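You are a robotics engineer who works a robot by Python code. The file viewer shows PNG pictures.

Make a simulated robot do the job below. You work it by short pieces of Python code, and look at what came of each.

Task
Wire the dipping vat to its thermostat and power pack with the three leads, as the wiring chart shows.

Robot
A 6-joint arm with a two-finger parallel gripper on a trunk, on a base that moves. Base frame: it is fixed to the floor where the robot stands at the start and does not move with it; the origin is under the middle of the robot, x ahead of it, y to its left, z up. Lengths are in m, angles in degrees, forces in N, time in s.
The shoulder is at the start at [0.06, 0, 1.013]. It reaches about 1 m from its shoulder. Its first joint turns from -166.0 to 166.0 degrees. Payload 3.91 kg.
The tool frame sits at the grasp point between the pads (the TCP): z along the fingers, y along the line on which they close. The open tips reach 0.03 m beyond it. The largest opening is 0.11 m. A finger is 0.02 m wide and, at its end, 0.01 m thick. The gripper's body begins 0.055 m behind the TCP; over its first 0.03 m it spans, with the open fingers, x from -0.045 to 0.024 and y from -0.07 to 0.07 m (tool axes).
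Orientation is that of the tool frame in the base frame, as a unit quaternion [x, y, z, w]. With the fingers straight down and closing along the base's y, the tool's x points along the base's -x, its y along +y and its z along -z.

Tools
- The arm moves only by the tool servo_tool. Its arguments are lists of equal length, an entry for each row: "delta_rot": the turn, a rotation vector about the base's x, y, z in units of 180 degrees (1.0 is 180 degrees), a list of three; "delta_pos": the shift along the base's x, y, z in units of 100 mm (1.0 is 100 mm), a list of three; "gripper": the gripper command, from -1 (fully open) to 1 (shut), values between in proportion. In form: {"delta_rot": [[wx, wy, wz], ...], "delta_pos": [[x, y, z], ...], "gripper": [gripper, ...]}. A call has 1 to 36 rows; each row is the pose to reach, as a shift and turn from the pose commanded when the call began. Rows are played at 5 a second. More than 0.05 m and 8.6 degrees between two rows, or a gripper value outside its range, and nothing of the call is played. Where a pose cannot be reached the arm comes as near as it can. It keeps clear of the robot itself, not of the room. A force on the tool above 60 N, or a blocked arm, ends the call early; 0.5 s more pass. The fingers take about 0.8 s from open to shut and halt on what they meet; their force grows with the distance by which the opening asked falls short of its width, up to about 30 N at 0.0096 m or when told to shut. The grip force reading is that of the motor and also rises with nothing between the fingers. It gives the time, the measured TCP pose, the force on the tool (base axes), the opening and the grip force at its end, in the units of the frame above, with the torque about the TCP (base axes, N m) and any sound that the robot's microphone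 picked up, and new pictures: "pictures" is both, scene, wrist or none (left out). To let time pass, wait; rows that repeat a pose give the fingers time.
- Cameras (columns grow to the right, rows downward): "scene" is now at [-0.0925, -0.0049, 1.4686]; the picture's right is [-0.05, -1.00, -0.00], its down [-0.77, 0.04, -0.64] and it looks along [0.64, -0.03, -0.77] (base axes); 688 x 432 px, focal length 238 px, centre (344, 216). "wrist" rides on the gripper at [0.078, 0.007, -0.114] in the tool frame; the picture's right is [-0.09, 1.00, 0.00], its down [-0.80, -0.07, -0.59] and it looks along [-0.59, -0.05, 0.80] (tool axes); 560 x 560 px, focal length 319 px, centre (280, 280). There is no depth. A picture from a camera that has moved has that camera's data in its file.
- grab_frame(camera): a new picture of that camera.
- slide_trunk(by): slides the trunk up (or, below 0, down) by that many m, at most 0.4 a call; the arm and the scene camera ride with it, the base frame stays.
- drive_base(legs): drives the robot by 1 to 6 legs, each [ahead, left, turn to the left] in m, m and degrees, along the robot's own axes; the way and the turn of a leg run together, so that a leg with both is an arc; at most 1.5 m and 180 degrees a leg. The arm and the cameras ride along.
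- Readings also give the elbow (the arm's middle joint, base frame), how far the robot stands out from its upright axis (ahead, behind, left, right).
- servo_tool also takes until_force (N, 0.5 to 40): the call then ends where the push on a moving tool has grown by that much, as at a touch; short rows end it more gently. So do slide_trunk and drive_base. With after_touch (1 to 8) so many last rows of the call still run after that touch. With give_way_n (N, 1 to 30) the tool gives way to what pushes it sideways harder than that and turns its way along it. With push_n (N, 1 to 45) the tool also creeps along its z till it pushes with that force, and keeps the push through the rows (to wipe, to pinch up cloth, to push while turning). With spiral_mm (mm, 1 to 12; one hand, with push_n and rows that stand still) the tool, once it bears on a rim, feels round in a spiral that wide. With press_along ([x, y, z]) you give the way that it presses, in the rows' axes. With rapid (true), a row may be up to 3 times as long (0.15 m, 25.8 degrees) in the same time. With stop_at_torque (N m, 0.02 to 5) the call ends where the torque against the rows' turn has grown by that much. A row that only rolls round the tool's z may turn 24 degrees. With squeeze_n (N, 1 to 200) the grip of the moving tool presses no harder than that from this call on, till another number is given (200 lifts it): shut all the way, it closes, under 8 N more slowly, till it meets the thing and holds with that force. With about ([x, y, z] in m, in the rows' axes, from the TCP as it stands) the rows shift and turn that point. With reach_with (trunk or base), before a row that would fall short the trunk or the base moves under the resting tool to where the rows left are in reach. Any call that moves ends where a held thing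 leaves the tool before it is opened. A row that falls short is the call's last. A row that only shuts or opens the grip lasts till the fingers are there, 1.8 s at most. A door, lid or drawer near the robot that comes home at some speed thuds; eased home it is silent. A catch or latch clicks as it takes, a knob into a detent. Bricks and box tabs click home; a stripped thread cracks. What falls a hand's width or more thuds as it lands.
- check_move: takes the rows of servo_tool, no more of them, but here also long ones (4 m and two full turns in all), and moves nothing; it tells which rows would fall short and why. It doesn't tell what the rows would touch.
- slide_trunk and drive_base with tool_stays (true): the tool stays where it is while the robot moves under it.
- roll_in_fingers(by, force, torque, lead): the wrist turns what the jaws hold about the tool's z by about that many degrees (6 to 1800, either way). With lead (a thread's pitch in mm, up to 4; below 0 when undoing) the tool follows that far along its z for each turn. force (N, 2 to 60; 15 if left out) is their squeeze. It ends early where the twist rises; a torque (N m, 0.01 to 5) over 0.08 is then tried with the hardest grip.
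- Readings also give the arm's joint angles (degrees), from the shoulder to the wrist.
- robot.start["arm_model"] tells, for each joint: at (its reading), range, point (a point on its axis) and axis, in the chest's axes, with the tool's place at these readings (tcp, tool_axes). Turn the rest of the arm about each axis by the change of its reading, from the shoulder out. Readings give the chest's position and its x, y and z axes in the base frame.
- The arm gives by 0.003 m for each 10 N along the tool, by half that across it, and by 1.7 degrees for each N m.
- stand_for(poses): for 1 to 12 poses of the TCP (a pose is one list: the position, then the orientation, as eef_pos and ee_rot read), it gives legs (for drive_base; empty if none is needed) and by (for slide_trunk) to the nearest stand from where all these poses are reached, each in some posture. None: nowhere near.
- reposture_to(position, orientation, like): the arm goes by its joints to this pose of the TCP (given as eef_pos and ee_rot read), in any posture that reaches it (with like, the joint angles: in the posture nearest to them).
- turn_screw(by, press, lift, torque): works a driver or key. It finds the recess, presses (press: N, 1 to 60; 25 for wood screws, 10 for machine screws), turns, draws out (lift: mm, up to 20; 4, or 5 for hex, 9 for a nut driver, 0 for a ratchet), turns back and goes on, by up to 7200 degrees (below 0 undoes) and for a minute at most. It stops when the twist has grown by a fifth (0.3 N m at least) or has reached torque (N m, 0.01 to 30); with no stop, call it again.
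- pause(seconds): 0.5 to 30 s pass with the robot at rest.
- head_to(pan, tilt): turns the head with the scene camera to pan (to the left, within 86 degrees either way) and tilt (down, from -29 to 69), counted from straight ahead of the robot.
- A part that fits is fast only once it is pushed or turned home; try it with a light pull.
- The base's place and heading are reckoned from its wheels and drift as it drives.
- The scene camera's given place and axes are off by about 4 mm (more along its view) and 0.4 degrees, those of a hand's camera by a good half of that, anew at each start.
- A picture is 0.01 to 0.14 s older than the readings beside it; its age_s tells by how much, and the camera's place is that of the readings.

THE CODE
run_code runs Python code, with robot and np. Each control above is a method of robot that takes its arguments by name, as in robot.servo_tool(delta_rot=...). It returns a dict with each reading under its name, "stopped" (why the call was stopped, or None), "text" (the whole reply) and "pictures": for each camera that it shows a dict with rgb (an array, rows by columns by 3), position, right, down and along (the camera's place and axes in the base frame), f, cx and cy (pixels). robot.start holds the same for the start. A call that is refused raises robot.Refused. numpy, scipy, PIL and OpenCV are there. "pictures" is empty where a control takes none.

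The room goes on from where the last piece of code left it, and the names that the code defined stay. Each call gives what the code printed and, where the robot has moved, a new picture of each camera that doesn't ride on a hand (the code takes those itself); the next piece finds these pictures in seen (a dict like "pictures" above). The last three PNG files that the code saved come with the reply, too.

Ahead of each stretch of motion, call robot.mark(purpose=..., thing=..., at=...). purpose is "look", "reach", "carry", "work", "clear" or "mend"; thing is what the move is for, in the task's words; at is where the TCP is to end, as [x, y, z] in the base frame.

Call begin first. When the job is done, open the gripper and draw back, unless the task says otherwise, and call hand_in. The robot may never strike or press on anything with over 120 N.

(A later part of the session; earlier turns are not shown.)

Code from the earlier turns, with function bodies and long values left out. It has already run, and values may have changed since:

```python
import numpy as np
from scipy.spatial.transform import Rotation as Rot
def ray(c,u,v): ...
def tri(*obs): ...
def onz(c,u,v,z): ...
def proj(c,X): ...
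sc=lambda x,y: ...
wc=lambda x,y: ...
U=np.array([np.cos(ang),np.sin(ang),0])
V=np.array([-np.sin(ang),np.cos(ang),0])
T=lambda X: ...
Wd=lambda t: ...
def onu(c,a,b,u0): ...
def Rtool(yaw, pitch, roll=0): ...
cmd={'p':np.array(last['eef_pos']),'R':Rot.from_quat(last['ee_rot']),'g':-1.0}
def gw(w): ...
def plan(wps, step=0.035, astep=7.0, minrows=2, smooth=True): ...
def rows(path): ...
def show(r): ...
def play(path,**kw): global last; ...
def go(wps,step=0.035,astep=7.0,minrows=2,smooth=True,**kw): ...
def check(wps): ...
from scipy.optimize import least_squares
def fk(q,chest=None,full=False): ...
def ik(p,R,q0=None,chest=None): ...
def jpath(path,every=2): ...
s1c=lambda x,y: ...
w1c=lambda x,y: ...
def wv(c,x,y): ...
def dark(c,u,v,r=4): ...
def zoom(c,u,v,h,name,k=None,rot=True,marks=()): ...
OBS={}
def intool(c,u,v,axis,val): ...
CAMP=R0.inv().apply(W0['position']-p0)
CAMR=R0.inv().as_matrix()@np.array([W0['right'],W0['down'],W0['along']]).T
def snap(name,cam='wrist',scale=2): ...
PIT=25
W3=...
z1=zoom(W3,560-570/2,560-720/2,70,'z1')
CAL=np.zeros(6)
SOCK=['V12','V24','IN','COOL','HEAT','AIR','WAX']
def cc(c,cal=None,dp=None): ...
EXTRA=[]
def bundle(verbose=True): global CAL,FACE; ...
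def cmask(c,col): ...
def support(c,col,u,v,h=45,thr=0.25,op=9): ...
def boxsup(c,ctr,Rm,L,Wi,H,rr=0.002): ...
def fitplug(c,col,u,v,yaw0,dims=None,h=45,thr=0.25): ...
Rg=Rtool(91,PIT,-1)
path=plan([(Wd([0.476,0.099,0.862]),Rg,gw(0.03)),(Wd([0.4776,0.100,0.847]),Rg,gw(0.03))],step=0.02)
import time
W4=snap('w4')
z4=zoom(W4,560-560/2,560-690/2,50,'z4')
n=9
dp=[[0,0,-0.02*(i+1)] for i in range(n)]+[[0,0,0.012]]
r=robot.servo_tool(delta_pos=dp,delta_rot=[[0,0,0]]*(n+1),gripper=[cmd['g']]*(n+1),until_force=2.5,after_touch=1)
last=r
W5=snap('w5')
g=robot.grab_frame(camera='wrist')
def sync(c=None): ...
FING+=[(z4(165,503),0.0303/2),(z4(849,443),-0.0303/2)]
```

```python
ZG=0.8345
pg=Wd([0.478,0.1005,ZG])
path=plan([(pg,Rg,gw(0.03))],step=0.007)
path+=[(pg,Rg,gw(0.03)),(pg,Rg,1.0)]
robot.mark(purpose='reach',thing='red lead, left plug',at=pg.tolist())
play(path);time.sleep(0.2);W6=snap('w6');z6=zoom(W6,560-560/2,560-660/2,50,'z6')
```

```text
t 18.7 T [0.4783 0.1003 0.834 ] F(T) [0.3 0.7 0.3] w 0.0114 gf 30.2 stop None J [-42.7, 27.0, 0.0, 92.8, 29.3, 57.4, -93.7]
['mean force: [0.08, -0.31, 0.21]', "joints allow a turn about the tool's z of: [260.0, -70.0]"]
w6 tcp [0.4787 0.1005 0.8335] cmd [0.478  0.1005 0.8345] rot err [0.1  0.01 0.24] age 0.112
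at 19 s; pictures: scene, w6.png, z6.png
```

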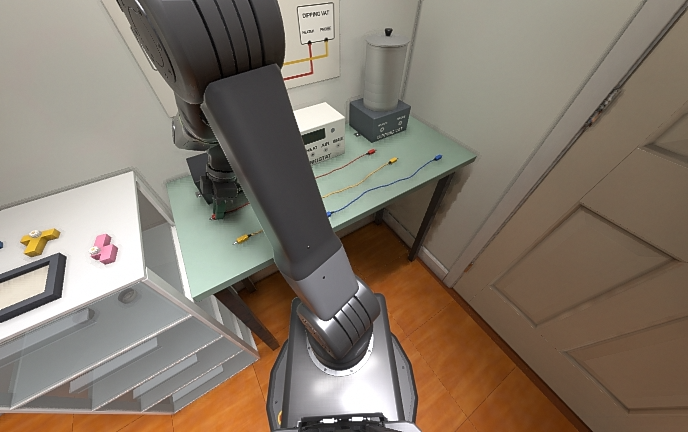

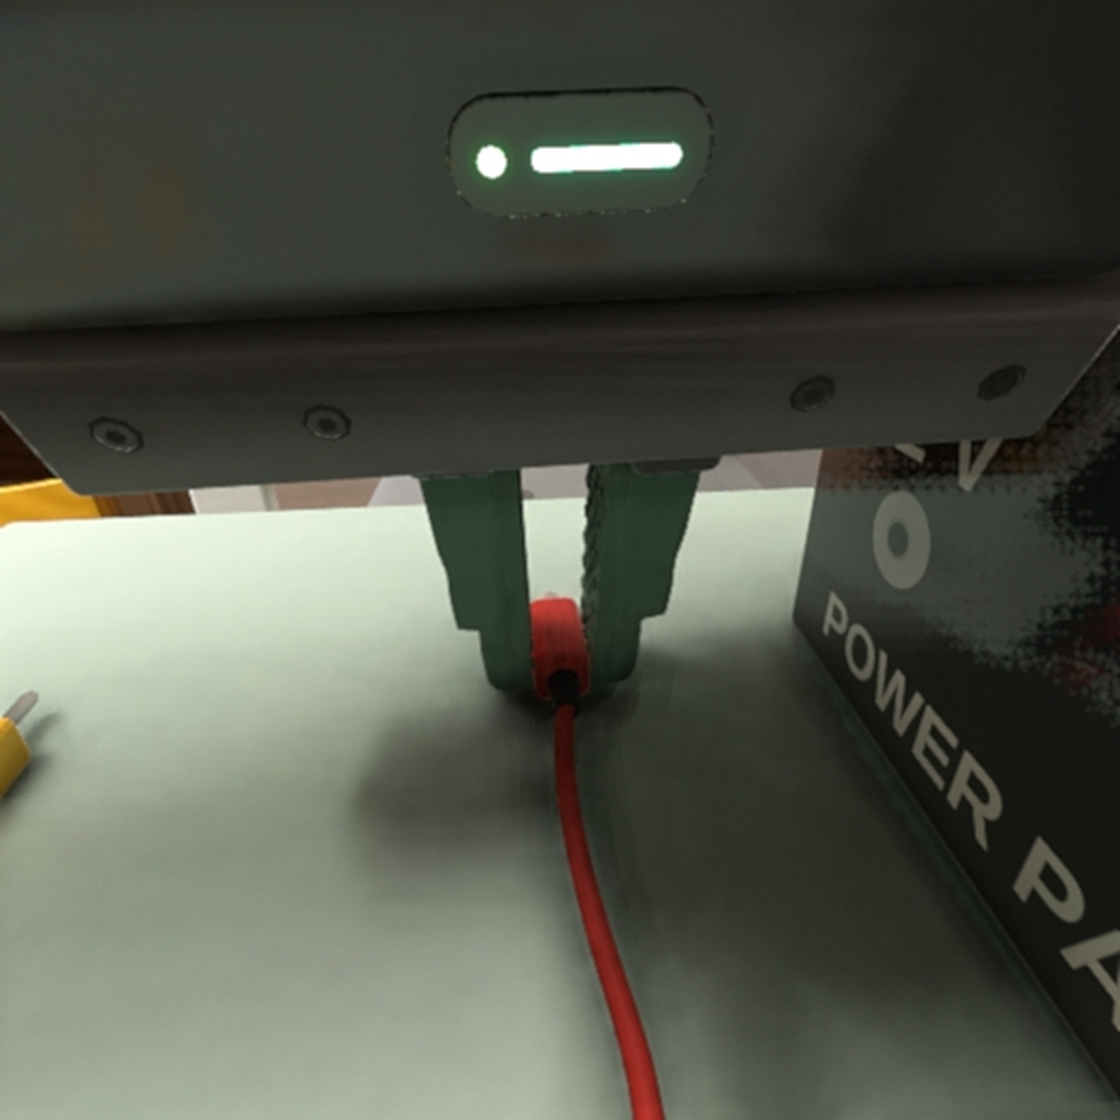

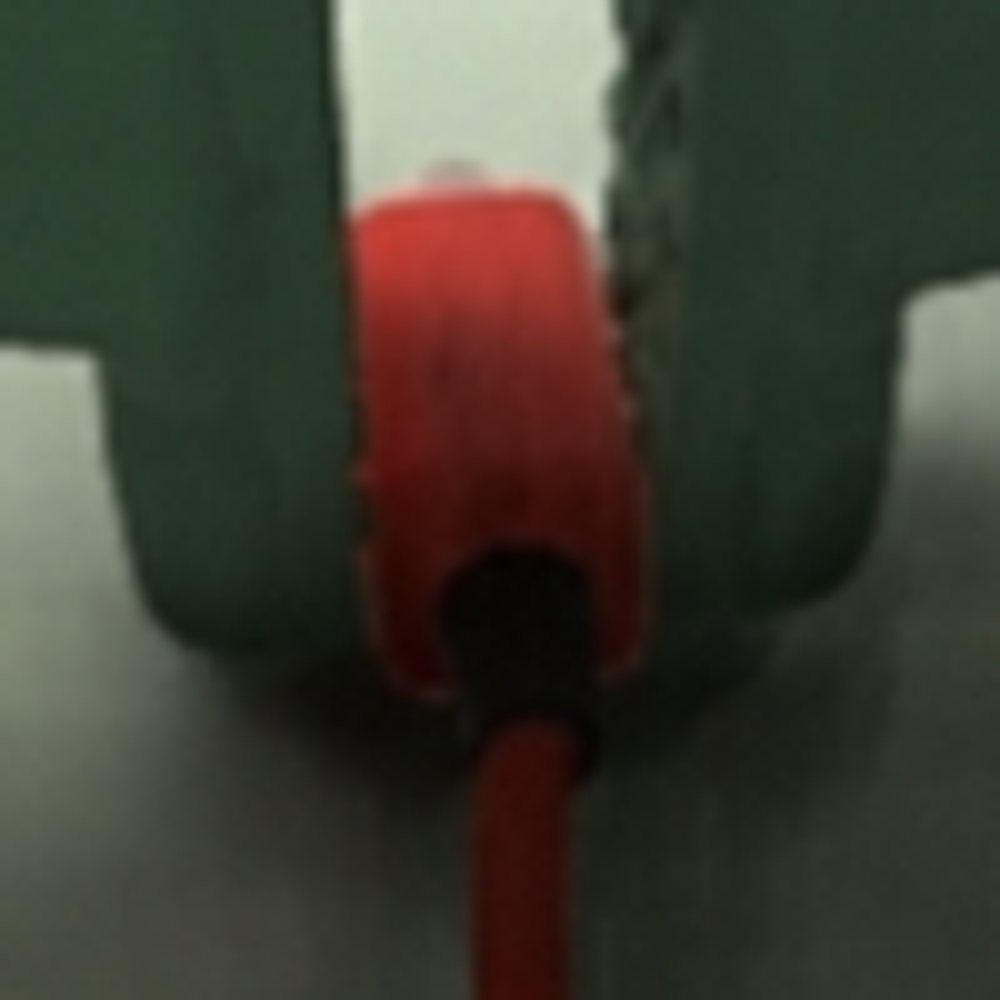

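```python
Ri=Rtool(0,PIT)
DZ=0.0251
pre=Wd([0.476,-0.2263,0.8444+DZ])
path=plan([(Wd([0.472,0.095,0.875]),Rtool(88,PIT),1),(Wd([0.46,0.03,0.915]),Rtool(65,PIT),1),(Wd([0.455,-0.16,0.905]),Rtool(8,PIT),1),(Wd([0.462,-0.22,0.875]),Ri,1),(pre,Ri,1)],step=0.028,astep=6.5)
c=robot.check_move(**rows(path))['text'];print(c,len(path));jpath(path,4)
if c.startswith('every'):
    robot.mark(purpose='carry',thing='red lead, plug to thermostat HEAT',at=pre.tolist())
    play(path);time.sleep(0.3);W7=snap('w7');z7=zoom(W7,560-560/2,560-620/2,50,'z7')
```

```text
every row is in reach 19
1 [0.476 0.099 0.845] [-43.  25.   0.  93.  29.  58. -91.] 0.0
5 [0.463 0.048 0.904] [-38.  16.   0.  95.  26.  60. -74.] 0.0
9 [ 0.458 -0.033  0.912] [-29.  11.   0.  99.  23.  54. -58.] 0.0
13 [ 0.456 -0.116  0.907] [-20.  11.   0. 102.  17.  47. -40.] 0.0
17 [ 0.46  -0.206  0.882] [-10.  16.   0. 101.  14.  40. -30.] 0.0
19 [ 0.476 -0.226  0.87 ] [ -8.  20.   0.  99.  14.  39. -30.] 0.0
t 23.6 T [ 0.4746 -0.2285  0.8679] F(T) [0.3 0.2 0.3] w 0.0114 gf 30.0 stop None J [-8.2, 20.0, 0.0, 98.5, 14.2, 38.9, -30.8]
["joints allow a turn about the tool's z of: [200.0, -140.0]"]
w7 tcp [ 0.4773 -0.2279  0.8698] cmd [ 0.476  -0.2263  0.8695] rot err [-0.08  0.04  0.21] age 0.129
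at 24 s; pictures: scene, w7.png, z7.png
```

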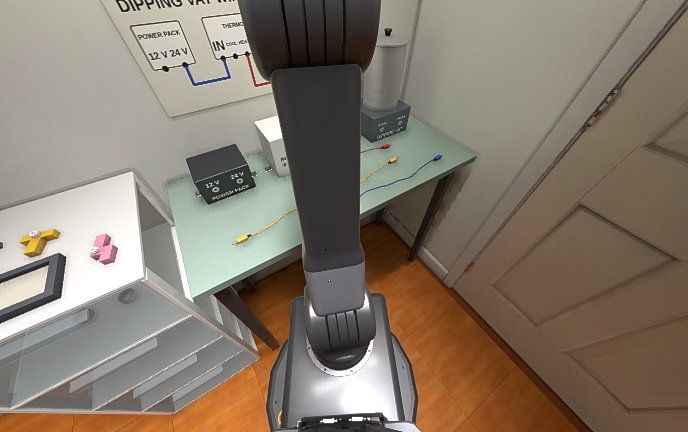

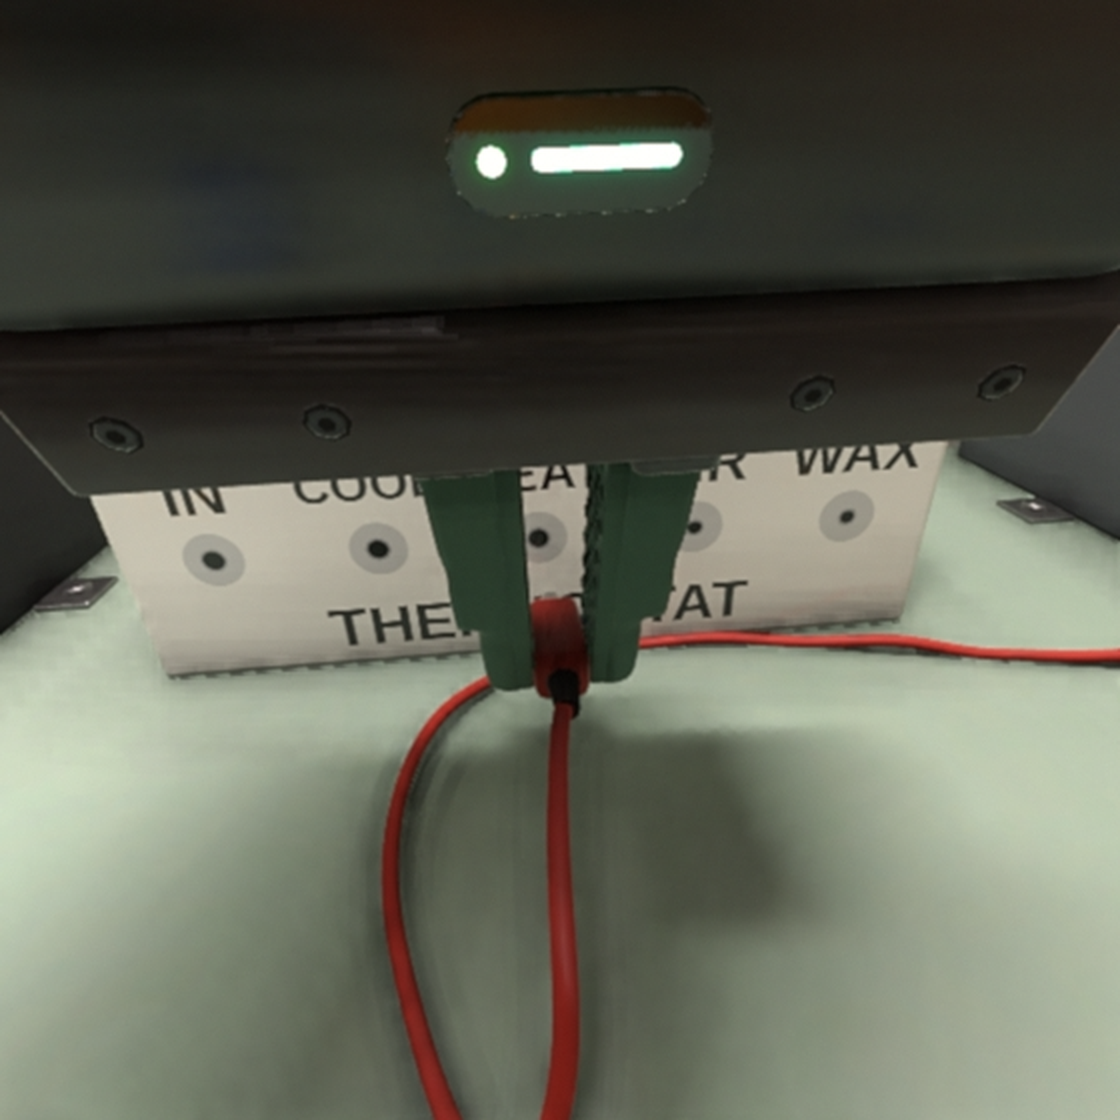

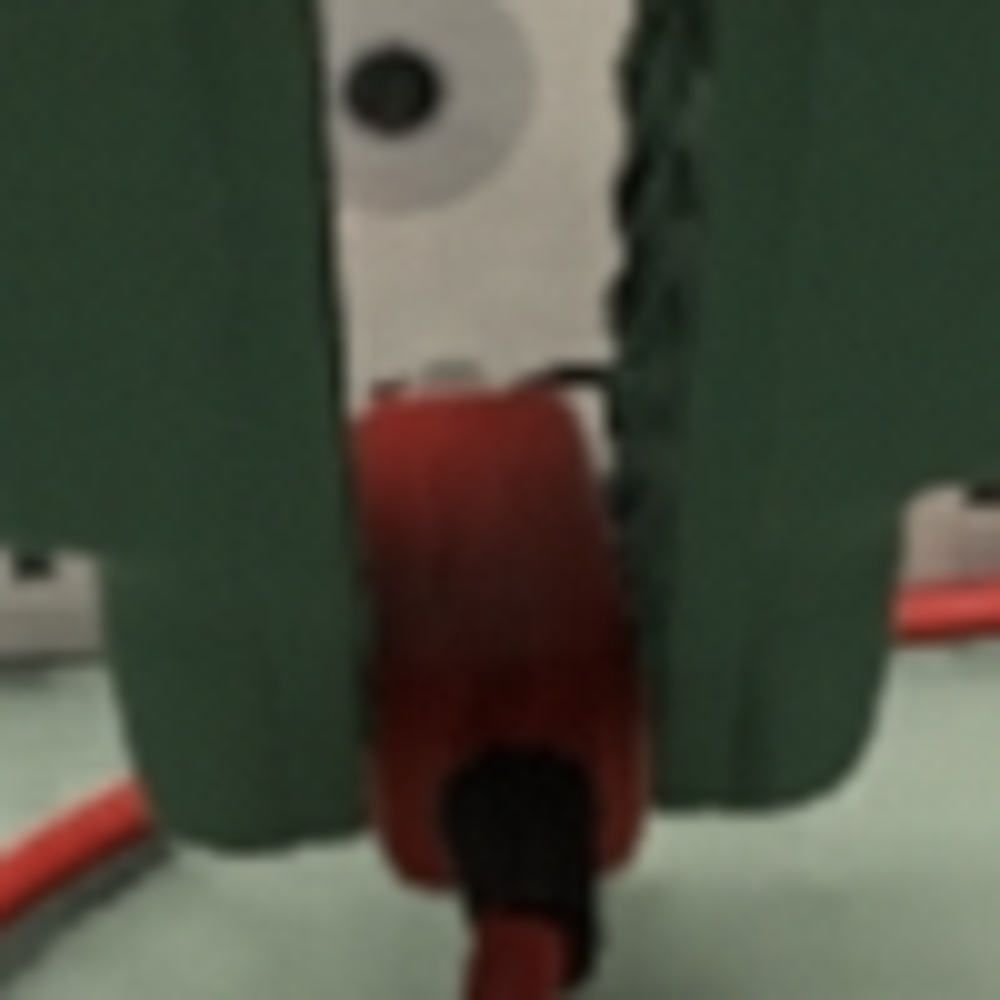

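```python
for n,a in dict(IN=(213,560),COOL=(379,549),AIR=(695,527),WAX=(847,516)).items(): OBS[n].append(dark(*wv(W7,*a),r=6 if n!='AIR' else 4))
OBS['HEAT'].append(z7(393,91))
OBS['V12'].append(wv(W6,899,541));OBS['pfl'].append(wv(W6,794,617))
zz=zoom(W7,560-180/2,560-620/2,50,'za');zz2=zoom(W7,560-870/2,560-570/2,50,'zb')
print([o[1:] for o in (OBS[n][-1] for n in SOCK[2:])])
```

```text
[(np.float64(453.03272883580814), np.float64(279.6116926655206)), (np.float64(370.81988853161033), np.float64(285.36298941670515)), (290.7, 290.9), (np.float64(212.8483470621516), np.float64(296.2108757952474)), (np.float64(136.47940530196252), np.float64(301.5309369977516))]
at 24 s; pictures: za.png, zb.png
```

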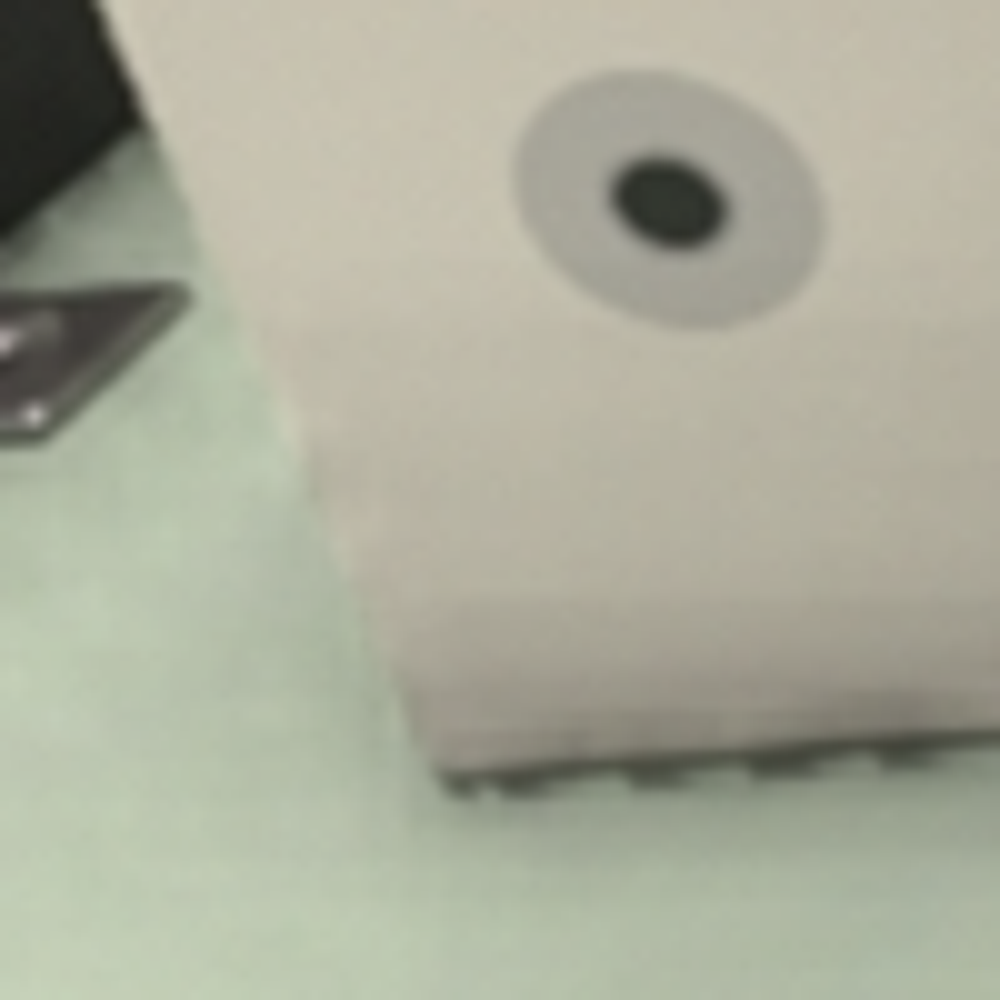

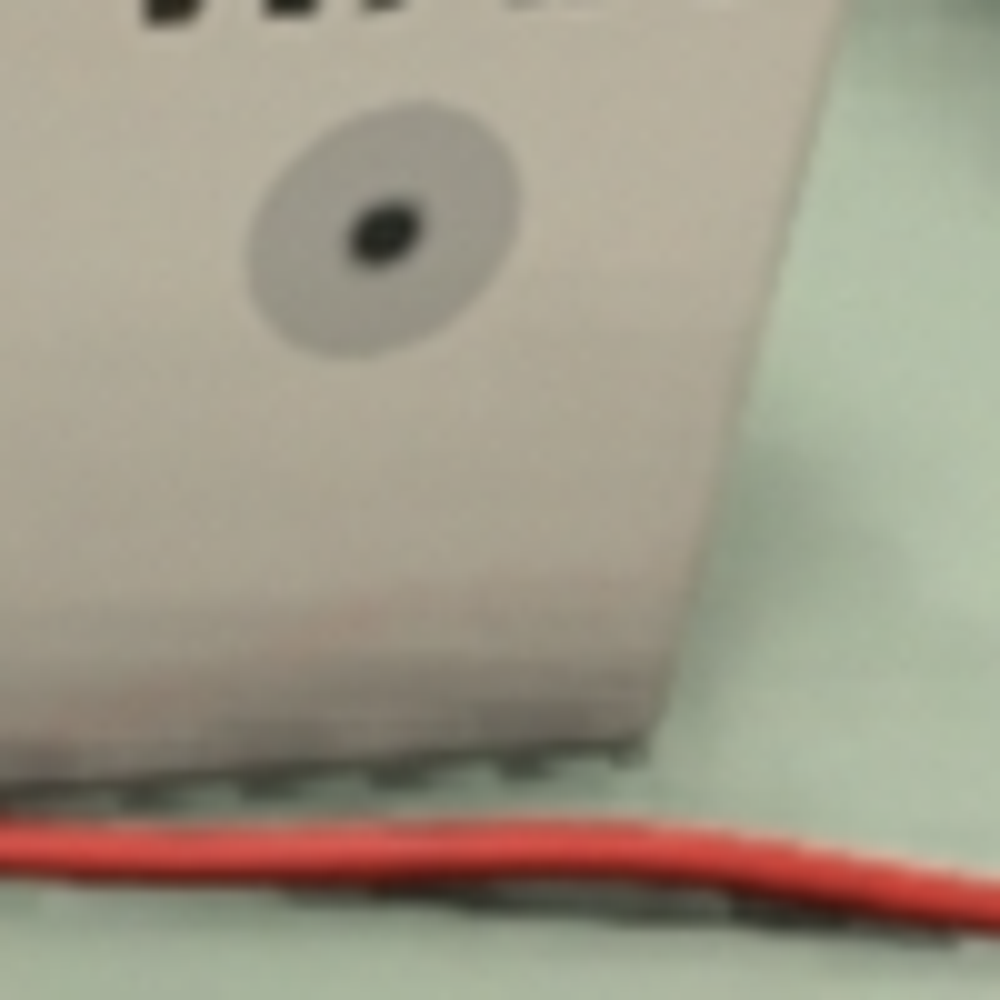

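```python
OBS['IN'][-1]=zz(669,202);OBS['WAX'][-1]=zz2(385,234)
OBS['tfl'].append(zz(435,778));OBS['tfr'].append(zz2(652,742))
OBS['rs'].append(z6(535,738)) if False else None
import inspect
def bundle(verbose=True):
    global CAL,FACE
    names=[n for n in OBS if len(OBS[n])>1 or n in SOCK]
    cams={}
    for n in names:
        for o in OBS[n]: cams[o[0]['name']]=o[0]
    cn=list(cams);k0=13;k1=k0+3*len(names)
    x0=np.concatenate([CAL,[0.01,0.027,0.0],FACE]+[onu(cc(OBS[n][0][0]),*OBS[n][0][1:],FACE[0]) if n in SOCK else tri(*[(cc(o[0]),o[1],o[2]) for o in OBS[n]])[0] for n in names]+[np.zeros(6*len(cn))])
    def f(x):
        cal=x[:6];res=list(cal[:3]/0.002)+list(cal[3:]/np.radians(0.25))+[x[8]/0.001,(x[6]-0.01)/0.0015,(x[7]-0.028)/0.002]
        for (c,u,v),y in FING:
            res+=list((proj(cc(c,cal,np.zeros(6)),c['tcp']+c['R'].apply([x[6],y+np.sign(y)*x[8],x[7]]))-[u,v])/0.7)
        C={}
        for j,m in enumerate(cn):
            dp=x[k1+6*j:k1+6*j+6];C[m]=cc(cams[m],cal,dp);res+=list(dp[:3]/0.0007)+list(dp[3:]/np.radians(0.17))
        P={n:x[k0+3*i:k0+3*i+3] for i,n in enumerate(names)}
        for n in names:
            for c,u,v in OBS[n]: res+=list((proj(C[c['name']],P[n])-[u,v])/(0.3 if n in SOCK else 0.8))
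            t=T(P[n])
            if n in SOCK: res+=[(t[0]-x[9]-x[10]*(t[1]+0.2))/0.0002,(t[2]-x[11])/0.0002]
            if n in ('pfl','tfl','tfr','vfl','vfr'): res+=[(t[0]-x[9]-x[10]*(t[1]+0.2))/0.0007,(t[2]-x[12])/0.0005]
        res.append((np.linalg.norm(P['IN']-P['WAX'])-0.2)/0.0005)
        for e in EXTRA: res+=e(x,P)
        return np.array(res)
    s_=least_squares(f,x0,x_scale=0.001,loss='soft_l1');CAL=s_.x[:6];FACE=s_.x[9:13]
    sd=np.sqrt(np.diag(np.linalg.inv(s_.jac.T@s_.jac)))
    print('cal mm',CAL[:3]*1000,'deg',np.degrees(CAL[3:]),'sd',sd[:3]*1000,'finger',s_.x[6:9],'face u,slope,zs,zt',FACE,sd[9:13],'rms',np.sqrt(np.mean(s_.fun**2)))
    for j,m in enumerate(cn): cams[m]['dp']=s_.x[k1+6*j:k1+6*j+6]
    PT={n:s_.x[k0+3*i:k0+3*i+3] for i,n in enumerate(names)}
    if verbose:
        for n in names: print(n,T(PT[n]),[(c['name'],(proj(cc(c),PT[n])-[u,v]).round(1).tolist()) for c,u,v in OBS[n]])
        for m in cn: print(m,T(cams[m]['tcp']+cams[m]['dp'][:3]),T(cams[m]['dp'][:3])*1000,np.degrees(T(cams[m]['dp'][3:])))
    return PT
PT=bundle()
def tcp_of(c): return c['tcp']+c.get('dp',np.zeros(6))[:3],Rot.from_rotvec(c.get('dp',np.zeros(6))[3:])*c['R']
for c in (W3,W4,W5): x=fitplug(c,'red',*proj(cc(c),Wd([0.4776,0.1126,0.812])),92,dims=(0.0255,0.012,0.012))
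x=fitplug(W6,'red',*z6(500,400)[1:],92,dims=(0.0255,0.012,0.012))
p6,R6=tcp_of(W6)
ctr=R6.inv().apply(Wd([x[0],x[1],FACE[3]+0.006])-p6);ax=R6.inv().apply(Rot.from_euler('z',29.5+x[2],degrees=True).apply([1,0,0]))
print('plug in tool',ctr,ax)
print('tip ray in tool (y=0)',T(onz(cc(W6),*z6(455,160)[1:],FACE[3]+0.006+0.002)))
p7,R7=tcp_of(W7)
tip=p7+R7.apply(ctr+ax*0.024);print('tip',T(tip),'axis',T(R7.apply(ax)),'socket',T(PT['HEAT']),'diff',T(PT['HEAT']-tip))
```

```text
cal mm [-3.2267 -0.5303  5.0474] deg [-0.0932  0.0694  0.0554] sd [0.9845 0.4657 1.2692] finger [0.0101 0.0285 0.001 ] face u,slope,zs,zt [ 0.5429 -0.0001  0.8449  0.8031] [0.001  0.0036 0.0011 0.001 ] rms 0.5098339257557809
V12 [0.5428 0.0902 0.8449] [('w2', [-0.1, 0.0]), ('w3', [-0.0, -0.0]), ('w4', [-0.1, 0.0]), ('w5', [0.1, 0.0]), ('w6', [0.0, 0.0])]
V24 [0.5428 0.02   0.8449] [('w2', [0.0, 0.1])]
IN [ 0.5428 -0.1255  0.845 ] [('w2', [0.0, 0.1]), ('w0', [-0.1, 0.0]), ('w7', [-0.0, -0.1])]
COOL [ 0.5429 -0.1757  0.8449] [('w2', [-0.0, -0.0]), ('w7', [0.0, -0.0])]
HEAT [ 0.5429 -0.2258  0.8449] [('w2', [-0.1, -0.0]), ('w7', [0.0, -0.0])]
AIR [ 0.5428 -0.2757  0.8449] [('w2', [0.1, -0.0]), ('w7', [-0.1, 0.0])]
WAX [ 0.5428 -0.3258  0.845 ] [('w2', [0.1, -0.0]), ('w0', [0.1, 0.1]), ('w7', [-0.0, -0.1])]
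pfl [0.5431 0.1268 0.8033] [('w2', [0.8, -0.2]), ('w3', [0.3, -0.6]), ('w4', [0.1, 0.3]), ('w5', [-0.7, -0.3]), ('w6', [0.1, -0.1])]
rs [0.4791 0.0915 0.807 ] [('w2', [-0.3, -0.1]), ('w3', [-0.3, 0.6]), ('w4', [0.3, -0.2])]
tfl [ 0.5431 -0.0974  0.803 ] [('w2', [-0.8, -0.7]), ('w0', [0.2, -0.2]), ('w7', [0.3, 0.4])]
tfr [ 0.543  -0.3528  0.803 ] [('w2', [-1.0, 0.1]), ('w0', [0.2, -0.8]), ('w7', [0.3, 0.1])]
led [ 0.5444 -0.1448  0.9085] [('w2', [0.0, 0.0]), ('w0', [-0.0, -0.0])]
w2 [ 0.4273 -0.1111  0.9589] [ 0.5486 -0.4633 -0.163 ] [-0.0176  0.0027 -0.0244]
w3 [0.4658 0.0914 0.885 ] [ 0.3936 -0.0794 -0.1153] [-0.0108  0.0217 -0.0264]
w4 [0.4781 0.1013 0.8477] [ 0.1478 -0.0543  1.1318] [ 0.0095 -0.0336  0.0149]
w5 [0.4774 0.1004 0.8524] [-0.4041  0.2874 -0.1166] [-0.0241 -0.0197 -0.0134]
w6 [0.4784 0.1008 0.8338] [-0.2573  0.2275  0.2175] [-0.0119 -0.0093  0.0178]
w0 [ 0.0946 -0.3558  1.2003] [0.1194 0.125  0.0621] [ 0.032  -0.0678  0.0744]
w7 [ 0.4769 -0.228   0.8681] [-0.4781 -0.1149 -1.7127] [ 0.0113  0.0395 -0.0027]
red [ 0.4781  0.1125 91.6838] rms 0.32
red [ 0.4785  0.1118 91.3826] rms 0.35
red [ 0.4778  0.1118 91.0117] rms 0.39
red [ 0.4781  0.1113 92.2633] rms 0.33
plug in tool [0.0009 0.0005 0.0268] [-0.9056  0.0175  0.4237]
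tip ray in tool (y=0) [0.4779 0.1334 0.8111]
tip [ 0.5113 -0.227   0.8433] axis [ 0.9998  0.0211 -0.0028] socket [ 0.5429 -0.2258  0.8449] diff [0.0316 0.0012 0.0016]
at 24 s; pictures: none, as the robot has not moved
```

```python
robot.mark(purpose='work',thing='red lead, push plug into HEAT',at=Wd([0.5196,-0.2258,0.8697]).tolist())
p1=cmd['p']+Wd([0.0275,0.0012,0.0016])
go([(p1,Ri,1)],step=0.01);time.sleep(0.3);W8=snap('w8');z8=zoom(W8,560-555/2,560-600/2,30,'z8')
```

```text
t 24.9 T [ 0.5038 -0.2259  0.8692] F(T) [ 0.9  0.2 -0.5] w 0.0114 gf 30.2 stop None J [-10.0, 22.6, 0.0, 94.9, 12.9, 39.5, -28.0]
["joints allow a turn about the tool's z of: [200.0, -140.0]"]
w8 tcp [ 0.5055 -0.2255  0.8699] cmd [ 0.5035 -0.2251  0.8711] rot err [-0.01  0.13  0.12] age 0.124
at 25 s; pictures: scene, w8.png, z8.png
```

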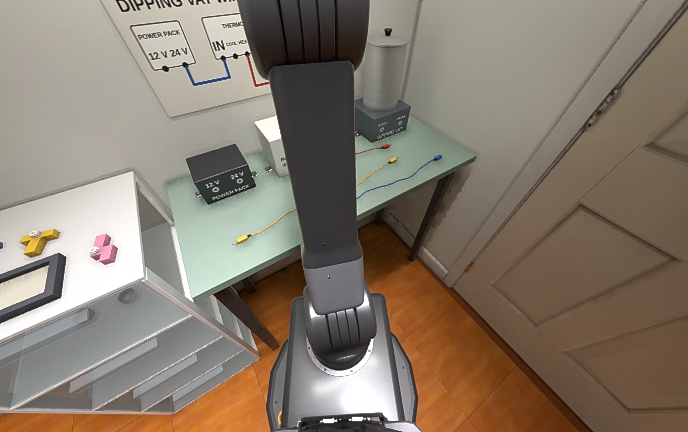

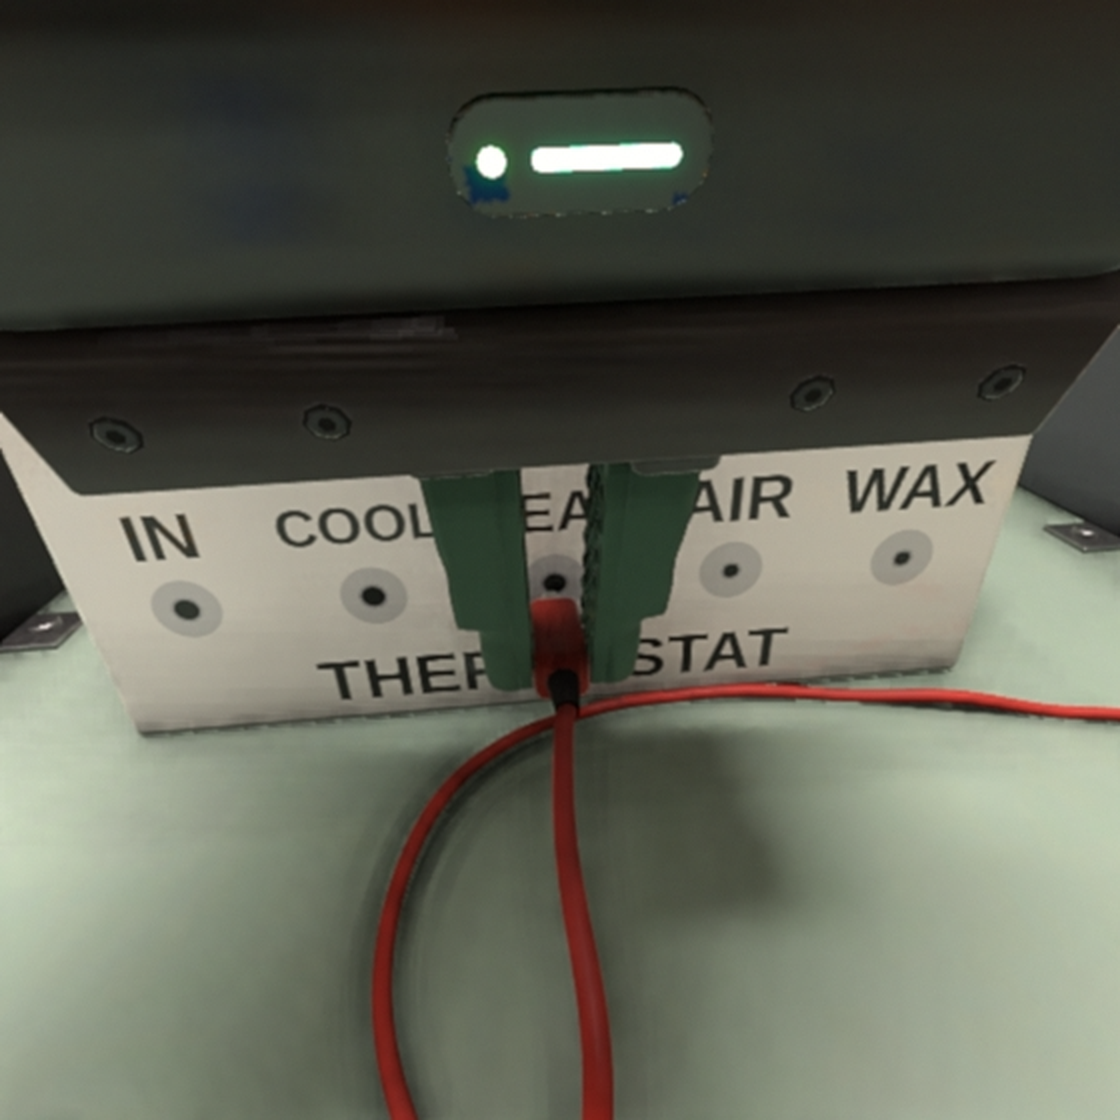

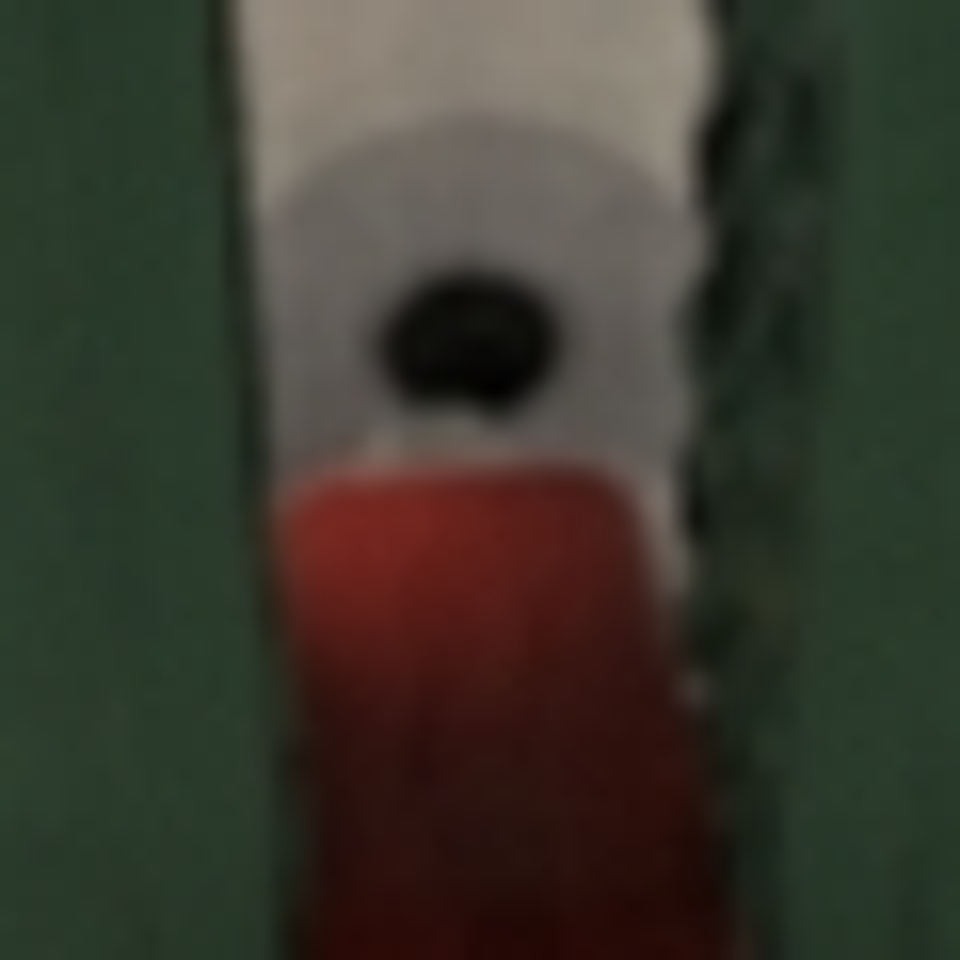

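```python
def pnp(c,obs,sig=0.3):
    def f(dp):
        C=cc(c,None,dp);res=list(dp[:3]/0.001)+list(dp[3:]/np.radians(0.17))
        for X,(u,v) in obs: res+=list((proj(C,X)-[u,v])/sig)
        return np.array(res)
    s_=least_squares(f,np.zeros(6),x_scale=0.001,loss='soft_l1');c['dp']=s_.x
    print('pnp',T(c['tcp']+s_.x[:3]),'dp',T(s_.x[:3])*1000,np.degrees(T(s_.x[3:])),'res',(s_.fun[6:]*sig).round(1))
def autosock(c,names,r=7):
    o=[]
    for n in names:
        u,v=proj(cc(c),PT[n]);_,u,v=dark(c,u,v,r+3);_,u,v=dark(c,u,v,r+1);_,u,v=dark(c,u,v,r+1);o.append((PT[n],(u,v)))
    return o
pnp(W8,autosock(W8,['IN','COOL','AIR','WAX'])+[(PT['HEAT'],z8(470,342)[1:])])
# pin as a capsule: sphere centre from the outline's top in three pictures
for c,a in ((W3,z1(573,438)),(W4,z4(472,220)),(W6,z6(455,160))):
    o,d=ray(cc(c),*a[1:]);X=o+d*(FACE[3]+0.006-o[2])/d[2]
    for rr in (0.00275,): print(c['name'],'dep',np.degrees(np.arcsin(-d[2])),'cross',T(X),'capsule tip v',T(X)[1]-rr/(-d[2])+rr,'flat tip v',T(X)[1]-rr*np.sqrt(1-d[2]**2)/(-d[2]))
p8,R8=tcp_of(W8)
o,d=ray(cc(W6),*z6(455,160)[1:]);X=o+d*(FACE[3]+0.006-o[2])/d[2];X=X-V*(0.00275/(-d[2])-0.00275)
tipR=R6.inv().apply(X-p6);print('tip in tool',tipR)
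tip=p8+R8.apply(tipR);print('tip',T(tip),'diff',T(PT['HEAT']-tip))
```

```text
pnp [ 0.5041 -0.2247  0.8689] dp [-1.4138  0.7939 -1.0335] [-0.083   0.0276  0.0536] res [ 0.   0.  -0.  -0.   0.1  0.  -0.   0.1 -0.  -0.3]
w3 dep 41.96575330002442 cross [0.4779 0.1367 0.8091] capsule tip v 0.13537982934250858 flat tip v 0.13368451258254474
w4 dep 35.45229329523634 cross [0.4784 0.1365 0.8091] capsule tip v 0.1345304588224632 flat tip v 0.1326594787413102
w6 dep 31.36406072082595 cross [0.478  0.1367 0.8091] capsule tip v 0.13413012564744578 flat tip v 0.13215218524251815
tip in tool [-0.0198  0.0002  0.0365]
tip [ 0.5374 -0.2244  0.8441] diff [ 0.0055 -0.0014  0.0009]
at 25 s; pictures: none, as the robot has not moved
```

```python
def slide(corr,total,until,step=0.0015,**kw):
    p0_=cmd['p'].copy();path=[];d=0
    while d<total-1e-9:
        d=min(total,d+step);k=min(1,d/0.003)
        path.append((p0_+Wd([d,corr[0]*k,corr[1]*k]),cmd['R'],1))
    Rk=cmd['R'];r=play(path,until_force=until,**kw)
    print(r['text'].split('\n')[-1], 'torque',T(r['ft_torque']))
    return r
r=slide((-0.0012,0.001),0.018,6)
time.sleep(0.3);W9=snap('w9');z9=zoom(W9,560-555/2,560-620/2,45,'z9')
pnp(W9,autosock(W9,['IN','COOL','AIR','WAX']));p9,R9=tcp_of(W9);print('diff',T(PT['HEAT']-p9-R9.apply(tipR)))
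```

```text
t 26.1 T [ 0.5053 -0.2273  0.8717] F(T) [-1.3 -2.1  1.2] w 0.0114 gf 30.0 stop stopped in row 4: the force on the tool changed by as much as was asked; the commanded pose now lies on the row's line, as far along as the tool got J [-10.0, 22.7, 0.0, 94.5, 12.7, 39.7, -27.8]
["joints allow a turn about the tool's z of: [200.0, -140.0]", "stopped in row 4: the force on the tool changed by as much as was asked; the commanded pose now lies on the row's line, as far along as the tool got"]
stopped in row 4: the force on the tool changed by as much as was asked; the commanded pose now lies on the row's line, as far along as the tool got torque [-0.0076  0.0273 -0.07  ]
w9 tcp [ 0.5068 -0.2263  0.8716] cmd [ 0.5053 -0.2273  0.8717] rot err [ 0.08 -0.13 -0.14] age 0.127
pnp [ 0.507  -0.226   0.8712] dp [ 0.2729  0.2603 -0.44  ] [-0.0735  0.0056  0.0702] res [ 0.  -0.  -0.1 -0.   0.1  0.  -0.   0. ]
diff [ 0.0025  0.0001 -0.0016]
at 26 s; pictures: scene, w9.png, z9.png
```

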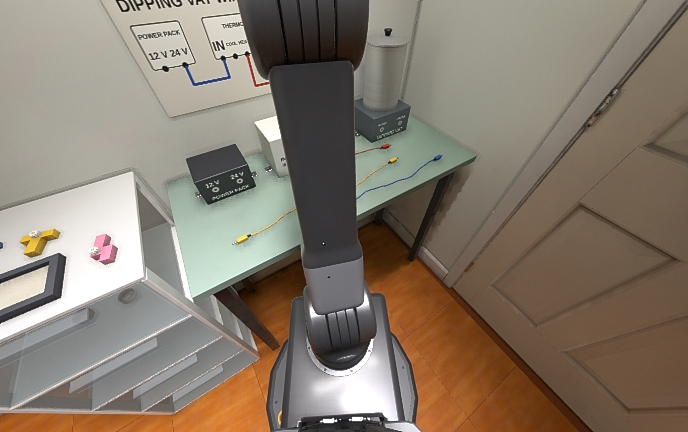

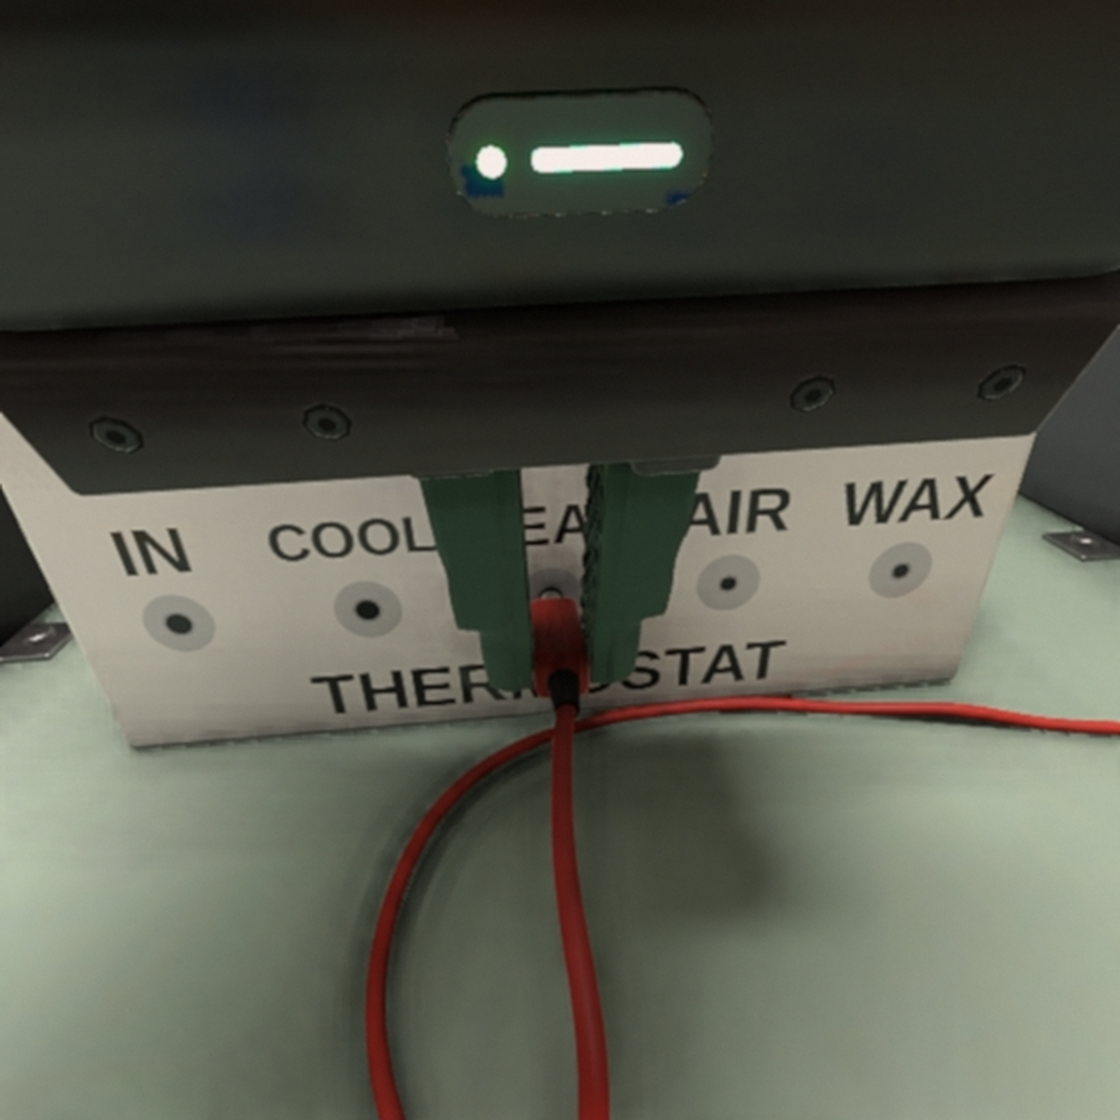

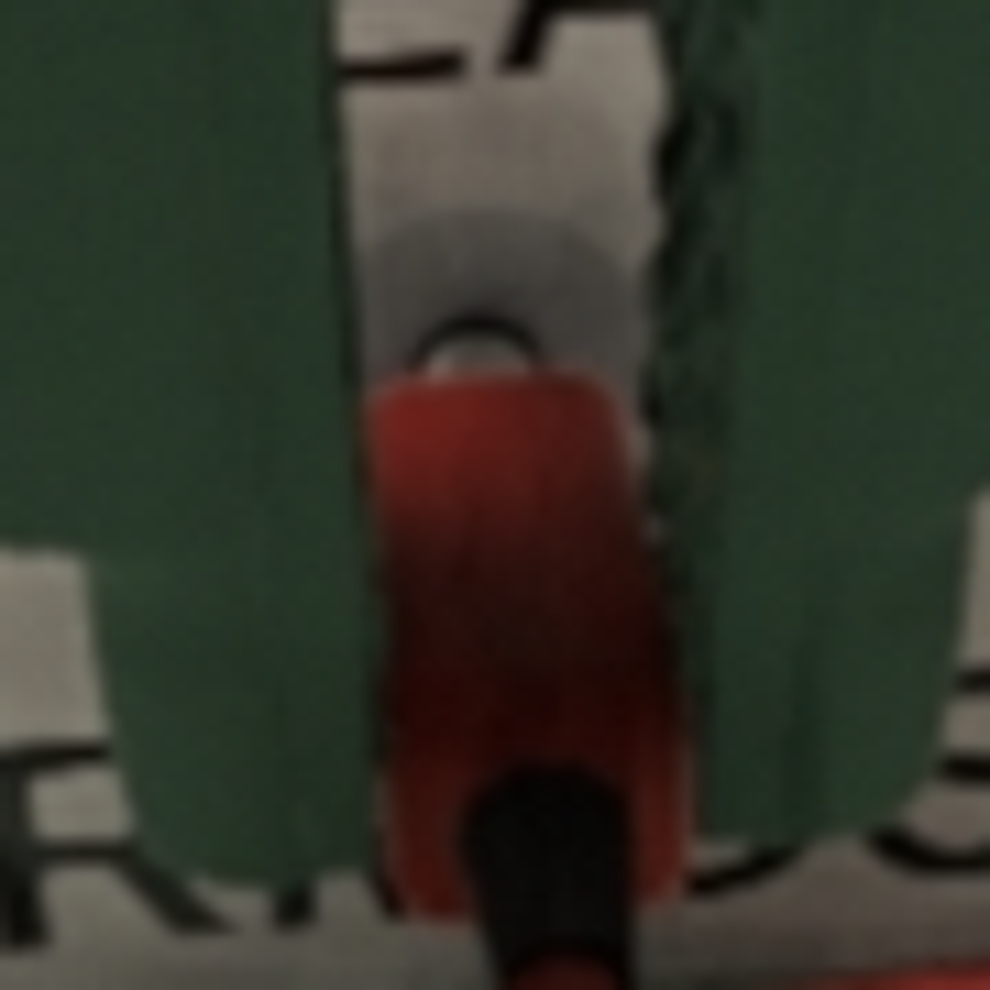

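```python
def press(n=18,sp=2):
    global last
    r=robot.servo_tool(delta_pos=[[0,0,0]]*2,delta_rot=[[0,0,0]]*2,gripper=[1,1],push_n=n,spiral_mm=sp,press_along=U.tolist());last=r;show(r)
    print('torque',T(r['ft_torque']))
    return r
r=press()
time.sleep(0.3);W10=snap('w10');z10=zoom(W10,560-555/2,560-620/2,45,'z10')
pnp(W10,autosock(W10,['IN','COOL','AIR','WAX']));p10,R10=tcp_of(W10);print('diff',T(PT['HEAT']-p10-R10.apply(tipR)))
```

```text
t 30.2 T [ 0.5167 -0.2274  0.8746] F(T) [-2.9  0.2  1.7] w 0.0113 gf 30.2 stop stopped in row 2: it sank and bears again, or is held from two sides; the commanded pose is now the measured one J [-11.3, 24.7, 0.0, 90.7, 8.6, 45.3, -23.8]
['mean force: [-5.98, -4.9, 1.95]', "joints allow a turn about the tool's z of: [190.0, -150.0]", 'the tool went since the first touch: [0.0074, 0.0042, 0.0024]', 'heard: snap', 'stopped in row 2: it sank and bears again, or is held from two sides; the commanded pose is now the measured one']
torque [-0.0186 -0.0125 -0.07  ]
w10 tcp [ 0.5182 -0.2273  0.8745] cmd [ 0.5053 -0.2273  0.8717] rot err [-0.26  4.59  0.25] age 0.116
pnp [ 0.518  -0.2259  0.8737] dp [-0.1591  1.3945 -0.7447] [0.0025 0.0102 0.045 ] res [ 0. -0. -0. -0.  0.  0.  0. -0.]
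diff [-0.0063 -0.0001 -0.0014]
at 30 s; pictures: scene, w10.png, z10.png
```

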